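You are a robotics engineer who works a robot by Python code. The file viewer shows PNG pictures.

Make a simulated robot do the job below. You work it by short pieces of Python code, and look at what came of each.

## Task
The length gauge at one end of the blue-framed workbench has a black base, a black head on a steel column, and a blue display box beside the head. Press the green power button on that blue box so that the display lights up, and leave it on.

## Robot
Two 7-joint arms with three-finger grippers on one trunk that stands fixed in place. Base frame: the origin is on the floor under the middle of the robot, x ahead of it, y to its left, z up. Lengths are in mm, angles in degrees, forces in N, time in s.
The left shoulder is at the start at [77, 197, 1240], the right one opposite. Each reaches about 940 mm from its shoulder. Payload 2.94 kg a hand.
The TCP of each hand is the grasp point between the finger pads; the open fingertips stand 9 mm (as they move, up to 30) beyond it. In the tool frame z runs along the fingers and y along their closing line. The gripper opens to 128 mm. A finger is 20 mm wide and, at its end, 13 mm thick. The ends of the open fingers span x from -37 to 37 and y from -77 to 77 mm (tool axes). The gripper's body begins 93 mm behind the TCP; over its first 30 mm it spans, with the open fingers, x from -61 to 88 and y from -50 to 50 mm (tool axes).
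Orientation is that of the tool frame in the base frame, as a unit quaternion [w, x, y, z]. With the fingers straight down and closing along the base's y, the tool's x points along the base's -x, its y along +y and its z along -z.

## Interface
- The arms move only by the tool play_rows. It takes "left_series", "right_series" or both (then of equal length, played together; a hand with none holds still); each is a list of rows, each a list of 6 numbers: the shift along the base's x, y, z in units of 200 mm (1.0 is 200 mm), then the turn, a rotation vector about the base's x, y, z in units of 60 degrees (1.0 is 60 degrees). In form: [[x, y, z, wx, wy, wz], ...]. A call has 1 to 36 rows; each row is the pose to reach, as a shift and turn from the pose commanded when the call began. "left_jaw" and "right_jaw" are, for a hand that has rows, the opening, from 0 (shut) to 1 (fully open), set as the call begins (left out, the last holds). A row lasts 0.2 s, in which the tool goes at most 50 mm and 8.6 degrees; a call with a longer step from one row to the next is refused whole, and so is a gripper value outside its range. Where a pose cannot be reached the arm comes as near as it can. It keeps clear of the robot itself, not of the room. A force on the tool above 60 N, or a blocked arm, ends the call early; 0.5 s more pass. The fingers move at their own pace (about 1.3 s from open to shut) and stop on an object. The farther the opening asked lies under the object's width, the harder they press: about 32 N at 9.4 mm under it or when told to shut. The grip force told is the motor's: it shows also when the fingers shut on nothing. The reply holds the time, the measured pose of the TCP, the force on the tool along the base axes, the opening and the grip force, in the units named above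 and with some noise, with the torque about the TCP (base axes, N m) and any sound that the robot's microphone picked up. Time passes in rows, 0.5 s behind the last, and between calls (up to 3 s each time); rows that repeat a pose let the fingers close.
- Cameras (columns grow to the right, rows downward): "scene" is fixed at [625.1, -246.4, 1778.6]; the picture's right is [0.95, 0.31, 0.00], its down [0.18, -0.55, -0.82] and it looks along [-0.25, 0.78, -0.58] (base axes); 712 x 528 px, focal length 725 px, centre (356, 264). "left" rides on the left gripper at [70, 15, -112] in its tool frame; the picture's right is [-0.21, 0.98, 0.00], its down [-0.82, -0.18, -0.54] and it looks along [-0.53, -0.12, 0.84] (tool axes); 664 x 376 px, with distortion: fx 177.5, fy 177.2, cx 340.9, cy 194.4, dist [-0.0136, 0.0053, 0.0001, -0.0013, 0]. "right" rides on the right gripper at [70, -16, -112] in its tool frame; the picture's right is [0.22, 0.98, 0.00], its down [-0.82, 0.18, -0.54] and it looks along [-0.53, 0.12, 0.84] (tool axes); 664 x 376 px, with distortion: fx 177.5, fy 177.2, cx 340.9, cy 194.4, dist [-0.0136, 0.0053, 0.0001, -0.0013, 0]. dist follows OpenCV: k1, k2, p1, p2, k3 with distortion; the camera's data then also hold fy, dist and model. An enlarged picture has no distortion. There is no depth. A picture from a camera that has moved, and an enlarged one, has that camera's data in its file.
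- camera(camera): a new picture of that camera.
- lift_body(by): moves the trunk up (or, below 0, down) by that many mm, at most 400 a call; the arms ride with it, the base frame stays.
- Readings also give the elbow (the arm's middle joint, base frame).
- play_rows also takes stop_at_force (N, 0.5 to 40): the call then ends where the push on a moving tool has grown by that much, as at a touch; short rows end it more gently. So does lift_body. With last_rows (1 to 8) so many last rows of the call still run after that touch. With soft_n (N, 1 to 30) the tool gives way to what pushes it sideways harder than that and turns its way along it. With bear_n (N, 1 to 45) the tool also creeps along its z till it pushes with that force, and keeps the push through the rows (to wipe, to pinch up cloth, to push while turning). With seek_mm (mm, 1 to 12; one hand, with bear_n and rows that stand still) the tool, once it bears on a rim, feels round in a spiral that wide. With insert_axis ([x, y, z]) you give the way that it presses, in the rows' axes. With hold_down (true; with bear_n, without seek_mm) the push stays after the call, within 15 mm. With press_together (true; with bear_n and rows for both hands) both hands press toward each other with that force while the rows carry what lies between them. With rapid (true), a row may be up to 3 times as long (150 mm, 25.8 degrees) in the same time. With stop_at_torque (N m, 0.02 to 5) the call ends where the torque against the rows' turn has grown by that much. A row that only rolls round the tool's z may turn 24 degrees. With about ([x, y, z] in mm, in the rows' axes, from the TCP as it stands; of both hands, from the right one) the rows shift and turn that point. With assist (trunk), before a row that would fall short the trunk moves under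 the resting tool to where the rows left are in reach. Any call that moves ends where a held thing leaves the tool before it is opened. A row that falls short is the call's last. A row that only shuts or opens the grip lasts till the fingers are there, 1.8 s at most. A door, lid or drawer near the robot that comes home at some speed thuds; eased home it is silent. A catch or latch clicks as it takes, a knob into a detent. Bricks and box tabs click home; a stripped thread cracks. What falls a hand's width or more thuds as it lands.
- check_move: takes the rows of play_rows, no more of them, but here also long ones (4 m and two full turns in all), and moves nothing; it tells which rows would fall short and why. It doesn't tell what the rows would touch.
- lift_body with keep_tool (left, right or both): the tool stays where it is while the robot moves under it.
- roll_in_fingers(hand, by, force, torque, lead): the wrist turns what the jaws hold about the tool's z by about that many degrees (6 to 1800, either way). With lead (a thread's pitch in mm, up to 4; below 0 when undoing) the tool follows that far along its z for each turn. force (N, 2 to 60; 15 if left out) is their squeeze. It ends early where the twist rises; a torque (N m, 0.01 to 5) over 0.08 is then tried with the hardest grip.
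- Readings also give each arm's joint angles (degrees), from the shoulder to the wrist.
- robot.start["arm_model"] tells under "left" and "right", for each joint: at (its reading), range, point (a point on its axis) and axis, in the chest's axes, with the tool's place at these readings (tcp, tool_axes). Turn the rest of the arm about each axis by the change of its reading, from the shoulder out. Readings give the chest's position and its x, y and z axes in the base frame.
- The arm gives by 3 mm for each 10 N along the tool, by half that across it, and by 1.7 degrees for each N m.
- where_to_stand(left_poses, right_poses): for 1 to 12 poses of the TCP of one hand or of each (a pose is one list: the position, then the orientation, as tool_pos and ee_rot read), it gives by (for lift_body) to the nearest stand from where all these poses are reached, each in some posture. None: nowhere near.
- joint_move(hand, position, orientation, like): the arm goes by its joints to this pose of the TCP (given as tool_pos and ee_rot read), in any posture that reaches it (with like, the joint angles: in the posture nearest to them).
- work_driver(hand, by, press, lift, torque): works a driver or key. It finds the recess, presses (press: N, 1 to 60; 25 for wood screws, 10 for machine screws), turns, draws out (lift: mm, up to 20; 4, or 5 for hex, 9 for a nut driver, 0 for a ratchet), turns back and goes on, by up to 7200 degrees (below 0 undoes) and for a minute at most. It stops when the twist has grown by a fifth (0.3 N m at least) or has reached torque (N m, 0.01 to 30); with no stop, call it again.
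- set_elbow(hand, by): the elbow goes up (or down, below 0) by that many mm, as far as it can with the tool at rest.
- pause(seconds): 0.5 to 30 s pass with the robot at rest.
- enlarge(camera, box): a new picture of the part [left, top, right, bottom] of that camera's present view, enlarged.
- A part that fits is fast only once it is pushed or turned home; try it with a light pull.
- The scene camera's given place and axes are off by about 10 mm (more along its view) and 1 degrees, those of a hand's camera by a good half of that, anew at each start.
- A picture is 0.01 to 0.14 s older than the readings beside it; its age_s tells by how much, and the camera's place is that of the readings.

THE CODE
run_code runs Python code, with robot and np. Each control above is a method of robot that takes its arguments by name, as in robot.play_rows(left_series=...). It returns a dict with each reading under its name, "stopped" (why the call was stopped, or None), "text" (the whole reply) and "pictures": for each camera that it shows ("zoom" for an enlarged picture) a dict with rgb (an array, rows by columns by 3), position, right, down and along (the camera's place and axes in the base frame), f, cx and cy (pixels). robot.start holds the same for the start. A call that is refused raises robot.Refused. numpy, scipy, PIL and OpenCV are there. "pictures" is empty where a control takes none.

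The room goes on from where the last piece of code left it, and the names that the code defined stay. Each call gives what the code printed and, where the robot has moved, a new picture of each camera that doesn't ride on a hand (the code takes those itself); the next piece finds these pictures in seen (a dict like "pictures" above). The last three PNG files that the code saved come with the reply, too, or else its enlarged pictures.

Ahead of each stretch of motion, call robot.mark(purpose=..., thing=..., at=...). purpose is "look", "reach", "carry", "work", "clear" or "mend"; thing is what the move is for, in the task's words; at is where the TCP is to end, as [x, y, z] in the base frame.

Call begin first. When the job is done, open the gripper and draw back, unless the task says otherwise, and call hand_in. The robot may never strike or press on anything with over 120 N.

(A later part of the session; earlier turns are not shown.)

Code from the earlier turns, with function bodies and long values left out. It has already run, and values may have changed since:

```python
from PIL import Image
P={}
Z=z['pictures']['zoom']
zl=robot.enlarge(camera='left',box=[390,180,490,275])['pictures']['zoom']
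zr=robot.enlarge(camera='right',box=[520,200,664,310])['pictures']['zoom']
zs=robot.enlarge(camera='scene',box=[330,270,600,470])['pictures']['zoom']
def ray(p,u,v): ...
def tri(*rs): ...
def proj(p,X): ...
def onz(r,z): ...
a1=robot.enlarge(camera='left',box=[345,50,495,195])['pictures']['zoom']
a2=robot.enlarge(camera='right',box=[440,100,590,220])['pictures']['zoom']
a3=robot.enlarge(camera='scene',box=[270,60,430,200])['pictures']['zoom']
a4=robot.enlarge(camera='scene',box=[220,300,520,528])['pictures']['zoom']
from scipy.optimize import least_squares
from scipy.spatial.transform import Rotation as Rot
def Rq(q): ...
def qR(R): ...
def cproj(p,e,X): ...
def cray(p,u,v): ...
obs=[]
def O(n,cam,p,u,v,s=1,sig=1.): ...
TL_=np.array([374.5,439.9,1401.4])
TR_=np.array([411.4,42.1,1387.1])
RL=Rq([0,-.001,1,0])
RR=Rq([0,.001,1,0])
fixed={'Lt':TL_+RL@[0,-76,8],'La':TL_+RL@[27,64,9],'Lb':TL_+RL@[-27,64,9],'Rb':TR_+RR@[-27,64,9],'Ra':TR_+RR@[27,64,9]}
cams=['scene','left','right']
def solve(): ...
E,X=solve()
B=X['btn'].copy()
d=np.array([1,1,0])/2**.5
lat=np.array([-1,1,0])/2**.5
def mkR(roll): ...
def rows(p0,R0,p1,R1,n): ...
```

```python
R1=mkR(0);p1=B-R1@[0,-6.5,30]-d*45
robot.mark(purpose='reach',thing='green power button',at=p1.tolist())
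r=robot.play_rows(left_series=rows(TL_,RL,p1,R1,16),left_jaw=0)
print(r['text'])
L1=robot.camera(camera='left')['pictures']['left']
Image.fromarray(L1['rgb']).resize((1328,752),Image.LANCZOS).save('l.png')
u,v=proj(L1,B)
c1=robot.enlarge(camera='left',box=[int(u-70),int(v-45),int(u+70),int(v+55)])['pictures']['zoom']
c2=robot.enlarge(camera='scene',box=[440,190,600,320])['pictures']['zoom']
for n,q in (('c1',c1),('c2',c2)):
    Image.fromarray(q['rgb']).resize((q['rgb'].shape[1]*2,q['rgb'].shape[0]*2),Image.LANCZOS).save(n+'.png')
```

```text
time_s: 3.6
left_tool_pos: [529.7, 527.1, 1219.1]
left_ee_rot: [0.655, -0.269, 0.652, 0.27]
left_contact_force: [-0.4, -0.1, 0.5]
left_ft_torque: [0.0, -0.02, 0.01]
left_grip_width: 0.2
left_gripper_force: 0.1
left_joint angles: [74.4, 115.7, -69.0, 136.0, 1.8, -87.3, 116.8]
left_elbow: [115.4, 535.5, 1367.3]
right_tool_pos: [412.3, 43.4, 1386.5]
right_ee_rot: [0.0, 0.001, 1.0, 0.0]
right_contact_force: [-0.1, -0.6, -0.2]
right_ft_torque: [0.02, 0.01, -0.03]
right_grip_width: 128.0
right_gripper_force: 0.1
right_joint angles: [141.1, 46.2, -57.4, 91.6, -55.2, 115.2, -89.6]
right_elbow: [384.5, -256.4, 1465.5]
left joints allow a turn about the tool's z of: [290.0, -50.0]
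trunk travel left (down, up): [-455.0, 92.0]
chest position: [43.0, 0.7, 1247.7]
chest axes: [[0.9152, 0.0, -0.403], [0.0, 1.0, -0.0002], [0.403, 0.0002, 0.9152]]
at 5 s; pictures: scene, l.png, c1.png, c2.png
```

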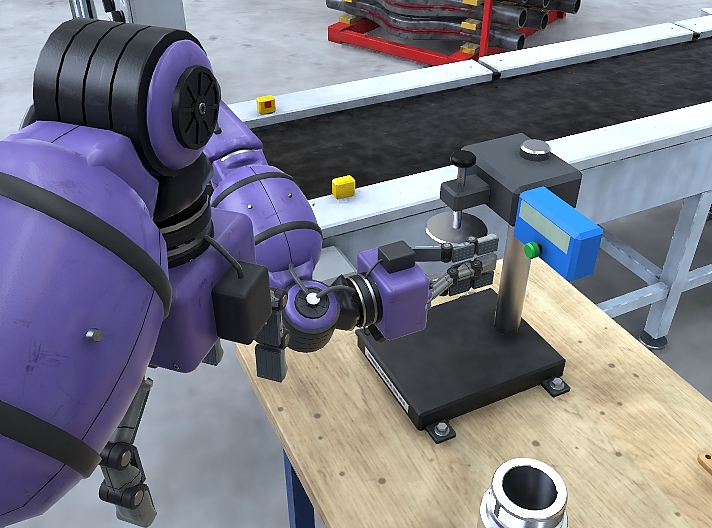

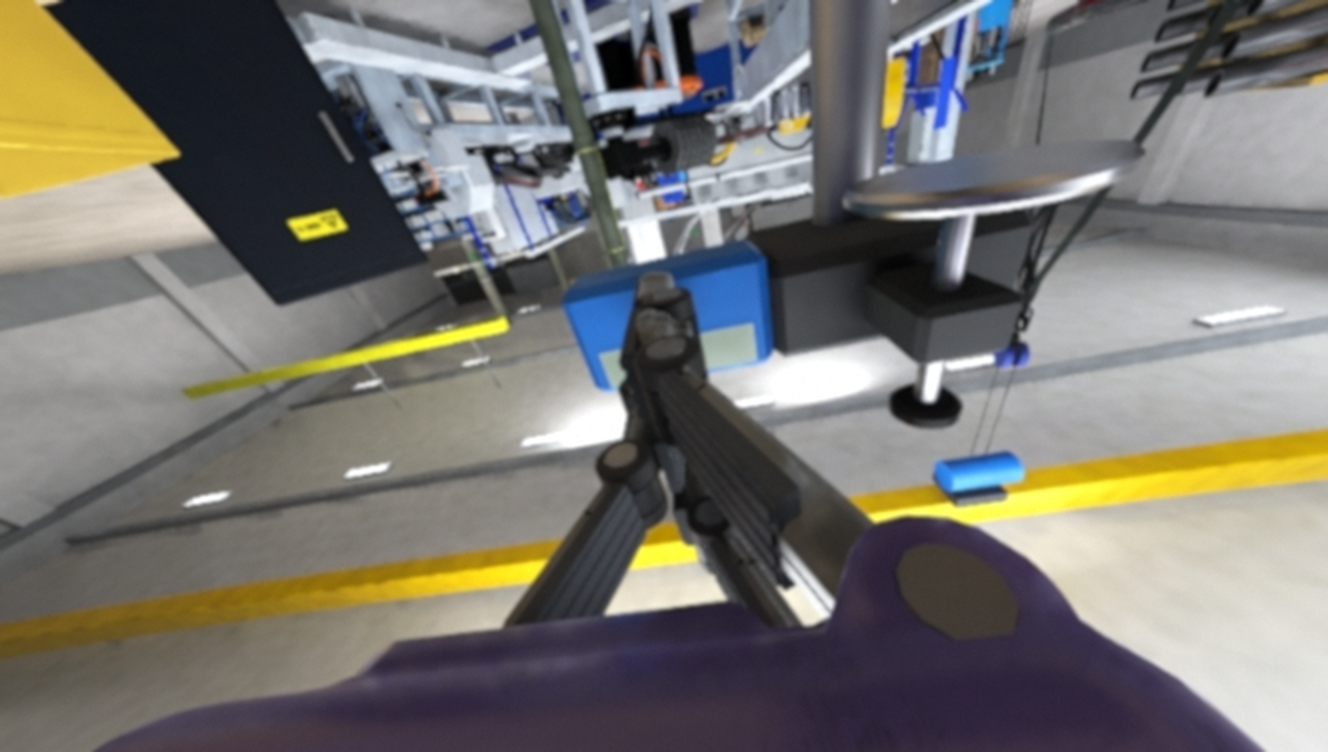

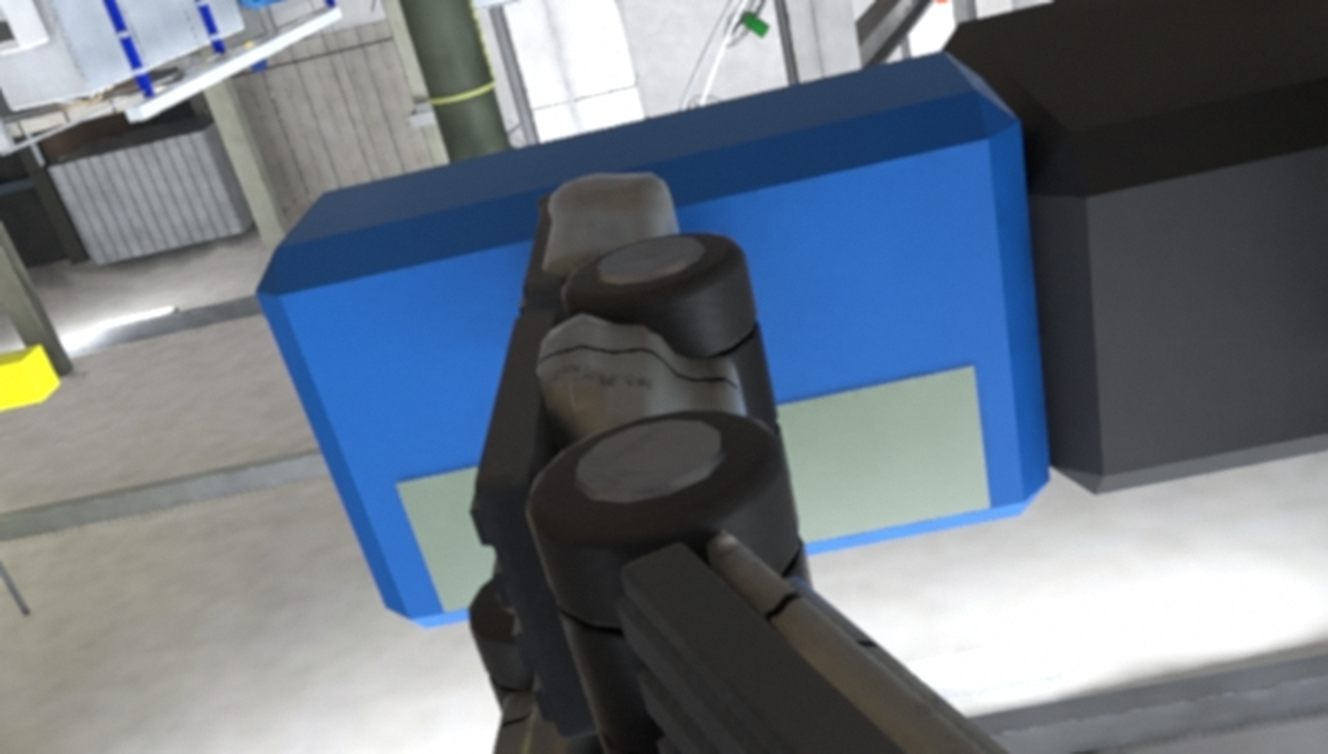

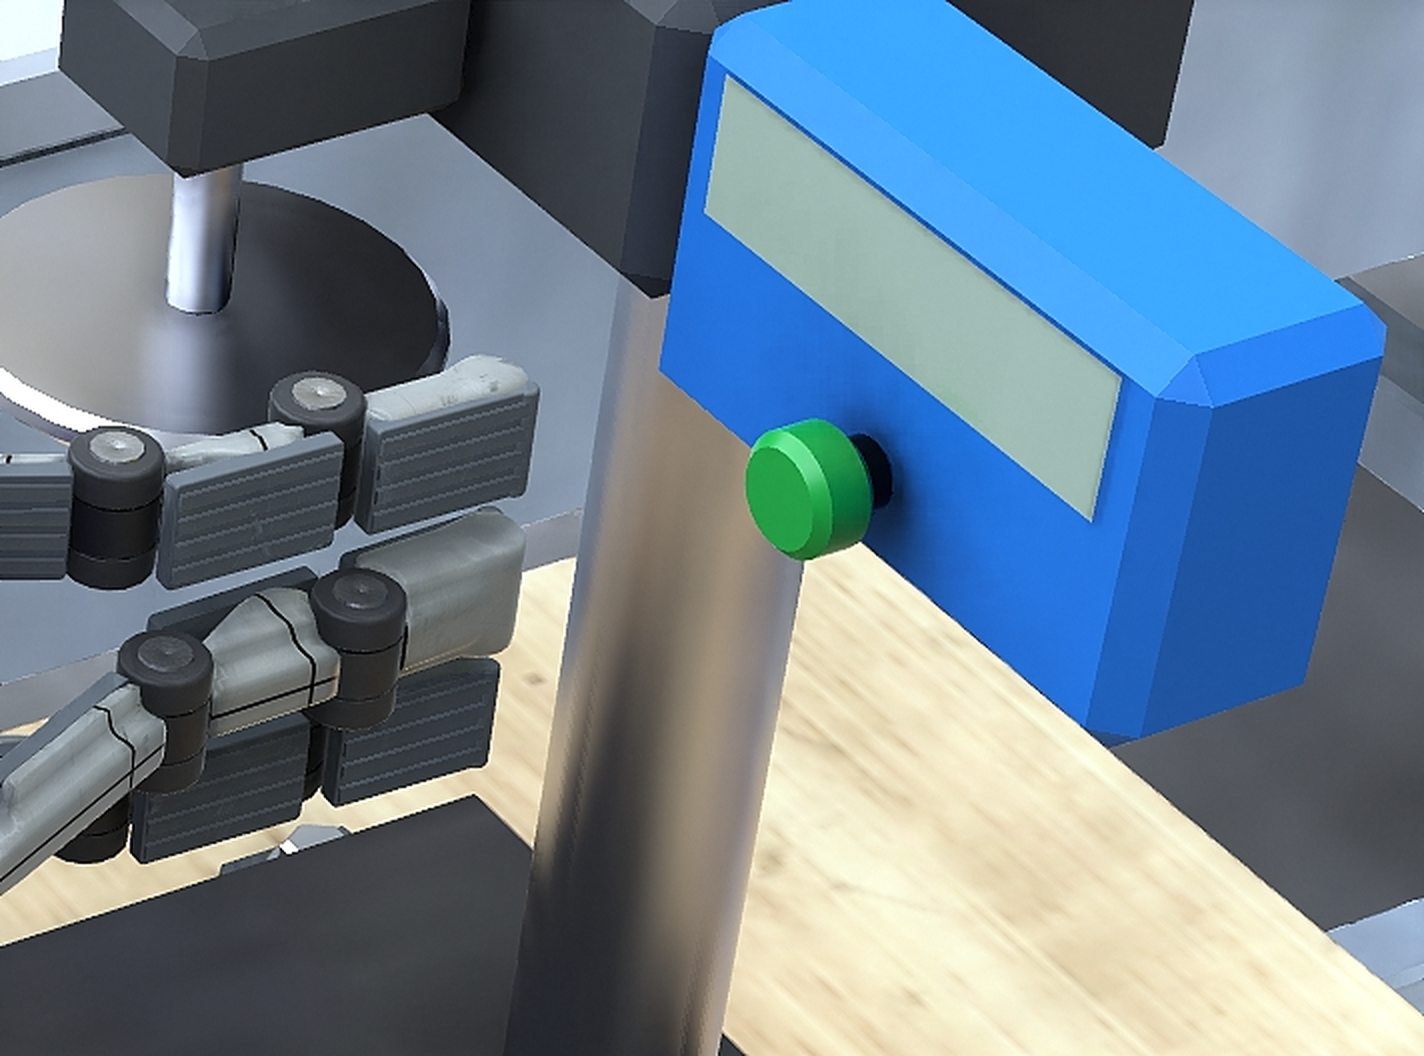

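```python
for n,uv in dict(BL=(974,366),TL=(991,507),BR=(397,483),TR=(443,611)).items(): O(n,'left',c1,*uv,2,2)
O('btn','scene',c2,779,499,2,1)
E,X=solve()
Tp=np.array(r['left_tool_pos']);Rt=Rq(r['left_ee_rot'])
def wray(cam,p,u,v):
    R=np.stack([p['right'],p['down'],p['along']],1);e=E[cam]
    return p['position']+R@e[:3],R@Rot.from_rotvec(np.radians(e[3:])).as_matrix()@cray(p,u,v)
for uv in [(538,388),(526,494),(500,662),(487,765)]:
    o,dd=wray('scene',c2,uv[0]/2,uv[1]/2);o=Rt.T@(o-Tp);dd=Rt.T@dd
    print('pad corner (tool)',o-dd*o[1]/dd[1])
for n in ['btn','TL','TR','BL','BR','disc']: print(n,'tool',Rt.T@(X[n]-Tp))
```

```text
scene [3.57, 5.77, 10.38, -0.63, -1.01, -0.71]
left [2.58, -0.99, -0.56, 0.32, 0.97, 0.11]
right [-2.5, -0.39, -1.3, -0.13, -0.39, -0.06]
BL [ 562.5  625.9 1239.9] [1.2 2.  1.4]
BR [ 633.1  554.5 1239.9] [1.5 1.8 1.4]
TL [ 562.   625.6 1266.7] [1.1 1.9 1.4]
TR [ 633.5  554.7 1266.8] [1.4 1.8 1.4]
b1 [504.8 511.8 916.9] [2.2 3.5 3.4]
b2 [659.4 667.7 917.2] [2.8 4.3 3.8]
btn [ 585.6  575.9 1219.4] [1.4 2.6 2.1]
disc [ 472.2  657.1 1184.8] [ 2.7 12.5  7.5]
k1 [250.4 477.9 899.9] [2.5 3.2 3.6]
k2 [310.7 484.4 899.8] [2.3 3.3 3.5]
k3 [332.1 444.5 899.8] [2.3 3.3 3.5]
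k4 [386.4 392.7 899.8] [2.3 3.2 3.5]
k5 [444.8 399.6 899.9] [2.3 3.3 3.5]
k6 [449.7 302.1 899.9] [2.4 3.2 3.6]
k7 [645.3 542.6 899.7] [2.8 4.  3.5]
k8 [513.2 955.  899.8] [2.5 7.2 3.5]
kc [ 561.3 1059.4  899.9] [3.  8.7 3.5]
knob [ 472.4  658.3 1300.6] [ 2.5 11.2  5.3]
[('k1', 'left', 0.2), ('k2', 'left', 0.1), ('k3', 'left', 0.2), ('k4', 'left', 0.1), ('k5', 'left', 0.2), ('k6', 'left', 0.4), ('k7', 'left', 0.3), ('k8', 'left', 0.3), ('kc', 'left', 0.7), ('b1', 'left', 0.8), ('b2', 'left', 0.4), ('k2', 'right', 0.2), ('k3', 'right', 0.2), ('k4', 'right', 0.3), ('k5', 'right', 0.3), ('k6', 'right', 0.4), ('k8', 'right', 0.5), ('kc', 'right', 1.0), ('b1', 'right', 0.6), ('k1', 'scene', 0.4), ('k2', 'scene', 0.2), ('k3', 'scene', 0.3), ('k4', 'scene', 0.6), ('k5', 'scene', 0.3), ('b1', 'scene', 1.6), ('k7', 'scene', 0.6), ('b2', 'scene', 0.7), ('TL', 'scene', 0.3), ('TL', 'right', 0.3), ('BL', 'scene', 0.3), ('BL', 'right', 0.3), ('TR', 'scene', 0.3), ('TR', 'left', 0.3), ('BR', 'scene', 0.2), ('BR', 'left', 0.4), ('btn', 'scene', 0.4), ('btn', 'left', 3.0), ('knob', 'scene', 0.7), ('knob', 'right', 1.4), ('disc', 'scene', 0.4), ('disc', 'right', 0.8), ('Lt', 'scene', 0.4), ('La', 'scene', 0.3), ('Lb', 'scene', 0.5), ('Rb', 'scene', 1.6), ('La', 'left', 7.4), ('Ra', 'right', 0.9), ('BL', 'left', 0.1), ('TL', 'left', 0.3), ('BR', 'left', 0.9), ('TR', 'left', 0.8), ('btn', 'scene', 0.9)]
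pad corner (tool) [-33.1   0.   25. ]
pad corner (tool) [-12.6   0.   25.4]
pad corner (tool) [20.4  0.  24.7]
pad corner (tool) [41.5  0.  24.9]
btn tool [ 0.  -4.8 74.1]
TL tool [-47.2  47.   92.6]
TR tool [-47.3 -53.6  93.3]
BL tool [-20.4  47.   93. ]
BR tool [-20.4 -53.4  92.7]
disc tool [ 34.5 132.8  50.7]
at 5 s; pictures: none, as the robot has not moved
```

```python
Xc,e=tri(wray('scene',c2,487/2,765/2),wray('left',c1,540/2,200/2));print(Rt.T@(Xc-Tp),e)
def tool_hit(cam,p,u,v,ax,val):
    o,dd=wray(cam,p,u/2,v/2);o=Rt.T@(o-Tp);dd=Rt.T@dd
    return o+dd*(val-o[ax])/dd[ax]
print(tool_hit('left',c1,540,200,0,37),tool_hit('left',c1,662,178,0,37))
print('thumb',[tool_hit('scene',c2,u,v,2,23) for u,v in[(487,507),(524,540),(512,645)]])
R2=robot.camera(camera='right')['pictures']['right']
c3=robot.enlarge(camera='right',box=[510,180,630,290])['pictures']['zoom']
Image.fromarray(c3['rgb']).resize((1328,754),Image.LANCZOS).save('c3.png')
```

```text
[37.9 -4.  21.7] [0.2, 0.2]
[37.  -4.9 26.4] [37.   8.2 24.4]
thumb [array([-6.9,  6.3, 23. ]), array([-7., -4., 23.]), array([13.4, -4.5, 23. ])]
at 7 s; pictures: c3.png
```

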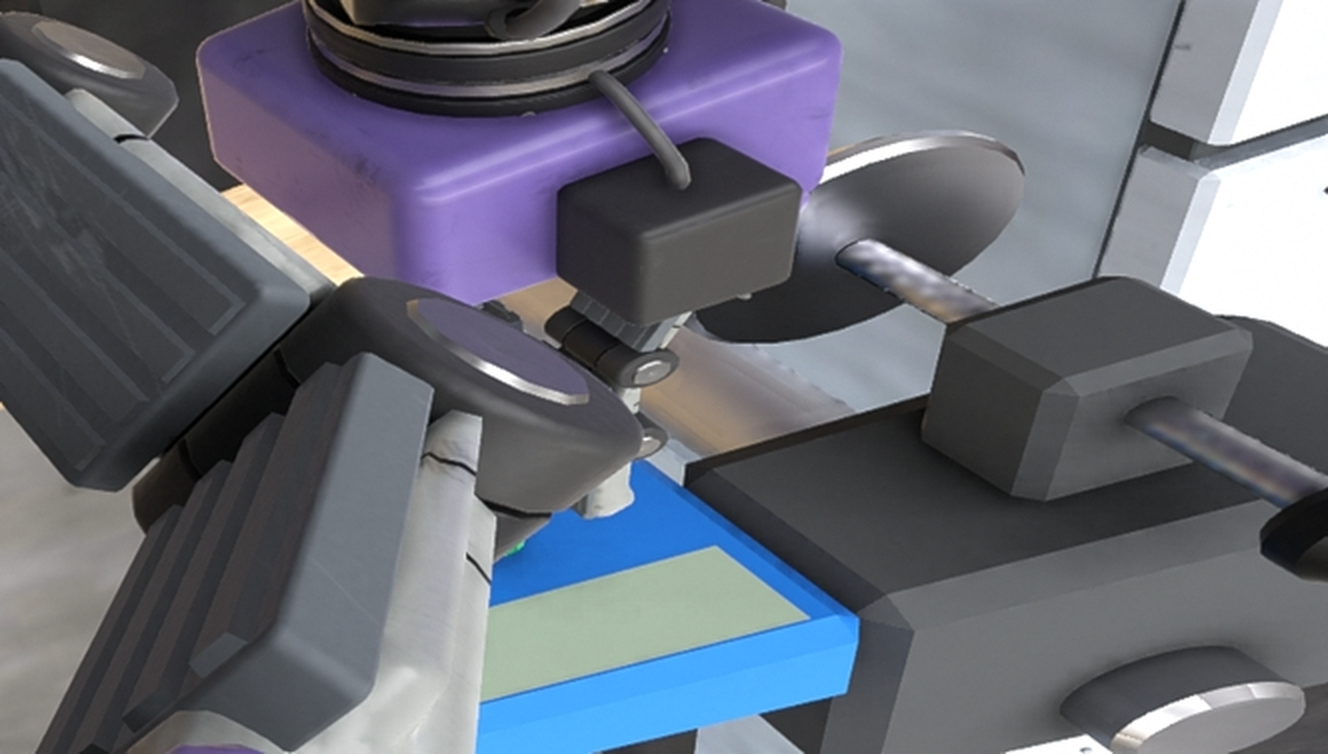

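```python
off=R1@[0,-1.2,0]
ss=[12,24,36,46,49,51,53,55,57,58.5,60,61.5,63, 50,30]
rr=[list(np.r_[(off+d*s)/200,0,0,0]) for s in ss]
robot.mark(purpose='work',thing='green power button',at=(p1+off+d*58).tolist())
r=robot.play_rows(left_series=rr,stop_at_force=9,last_rows=2)
print(r['text'])
c4=robot.enlarge(camera='scene',box=[440,170,620,310])['pictures']['zoom']
Image.fromarray(c4['rgb']).save('c4.png')
```

```text
time_s: 11.9
left_tool_pos: [556.4, 551.8, 1221.3]
left_ee_rot: [0.653, -0.27, 0.654, 0.27]
left_contact_force: [-0.4, -0.3, -0.2]
left_ft_torque: [0.03, 0.03, 0.01]
left_grip_width: 0.2
left_gripper_force: 0.1
left_joint angles: [73.6, 114.3, -67.8, 129.1, 2.1, -81.6, 115.9]
left_elbow: [122.2, 537.7, 1360.9]
right_tool_pos: [411.8, 43.4, 1386.5]
right_ee_rot: [0.0, 0.001, 1.0, 0.0]
right_contact_force: [-0.3, 0.0, 0.0]
right_ft_torque: [0.03, 0.05, -0.03]
right_grip_width: 128.0
right_gripper_force: 0.0
right_joint angles: [141.1, 46.2, -57.4, 91.6, -55.2, 115.2, -89.6]
right_elbow: [384.5, -256.4, 1465.5]
left joints allow a turn about the tool's z of: [290.0, -50.0]
a touch in row 14; it went on from row 15
trunk travel left (down, up): [-455.0, 92.0]
chest position: [42.7, 0.6, 1247.8]
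chest axes: [[0.9153, 0.0, -0.4027], [0.0, 1.0, -0.0001], [0.4027, 0.0001, 0.9153]]
heard: click
at 12 s; pictures: scene, c4.png
```

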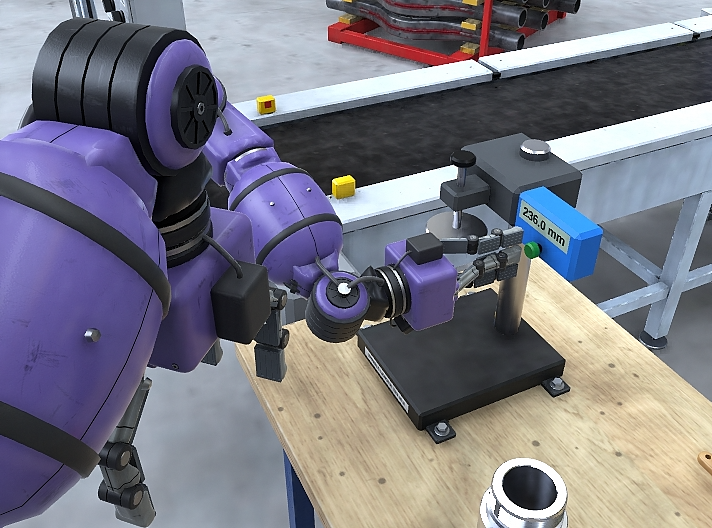

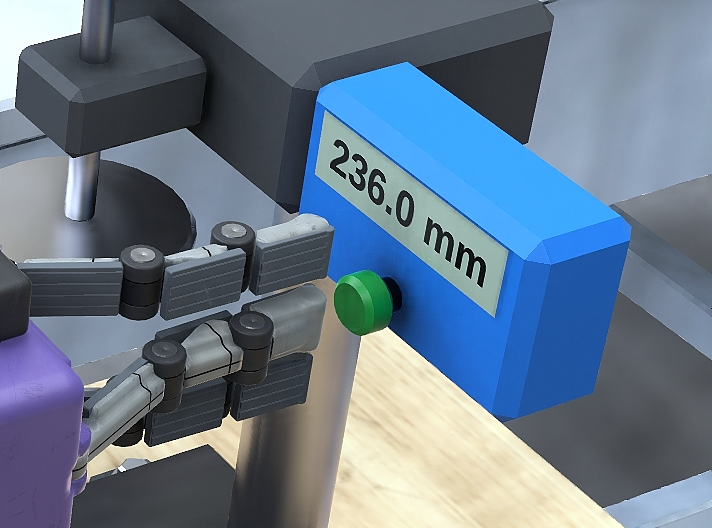

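```python
pc=np.array(r['left_tool_pos']);Rc=Rq(r['left_ee_rot'])
pe=pc-d*115+[0,0,50]
Re=Rot.from_rotvec(lat*np.radians(20)).as_matrix()@Rc
print(Re[:,2].round(2).tolist())
rr=rows(pc,Rc,pe,Re,6)
ck=robot.check_move(left_series=rr)['text'];print(ck)
if 'every row is in reach' in ck:
    robot.mark(purpose='clear',thing='green power button',at=pe.tolist())
    r=robot.play_rows(left_series=rr,left_jaw=1)
    print(r['text'])
    c5=robot.enlarge(camera='scene',box=[410,120,630,310])['pictures']['zoom']
    Image.fromarray(c5['rgb']).save('c5.png')
```

```text
[0.67, 0.66, -0.34]
every row is in reach
time_s: 16.0
left_tool_pos: [476.5, 470.5, 1271.9]
left_ee_rot: [0.531, -0.31, 0.757, 0.221]
left_contact_force: [-0.3, 0.0, 0.1]
left_ft_torque: [0.01, -0.01, -0.01]
left_grip_width: 127.6
left_gripper_force: 0.1
left_joint angles: [86.2, 125.3, -53.0, 143.6, 44.7, -85.3, 99.4]
left_elbow: [60.6, 521.4, 1403.0]
right_tool_pos: [410.3, 42.2, 1388.2]
right_ee_rot: [0.0, 0.001, 1.0, 0.0]
right_contact_force: [-0.9, -0.4, 0.2]
right_ft_torque: [0.0, 0.0, 0.02]
right_grip_width: 128.0
right_gripper_force: 0.1
right_joint angles: [141.1, 46.2, -57.4, 91.6, -55.2, 115.2, -89.6]
right_elbow: [384.5, -256.4, 1465.5]
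left joints allow a turn about the tool's z of: [290.0, -30.0]
trunk travel left (down, up): [-455.0, 92.0]
chest position: [42.6, 0.5, 1247.8]
chest axes: [[0.9154, 0.0, -0.4026], [0.0, 1.0, 0.0], [0.4026, 0.0, 0.9154]]
at 16 s; pictures: scene, c5.png
```

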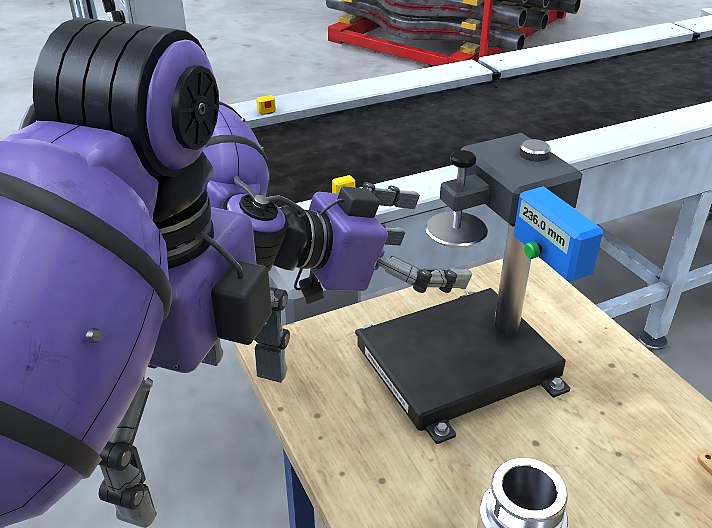

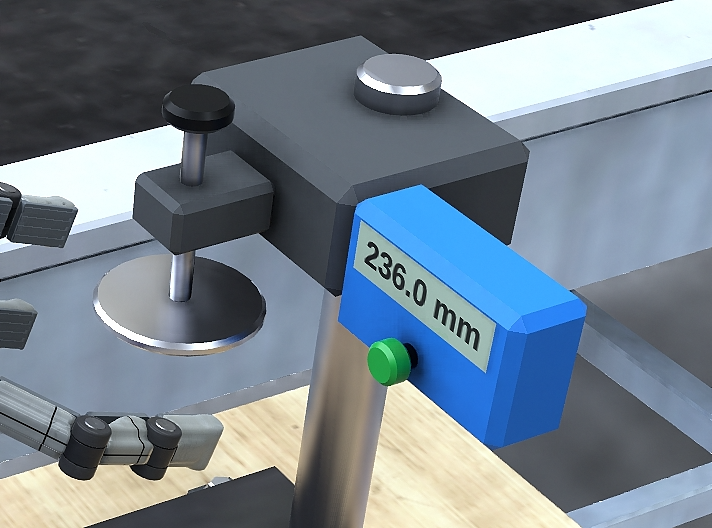

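Request:
hand_in()

```text
Handed in.
```

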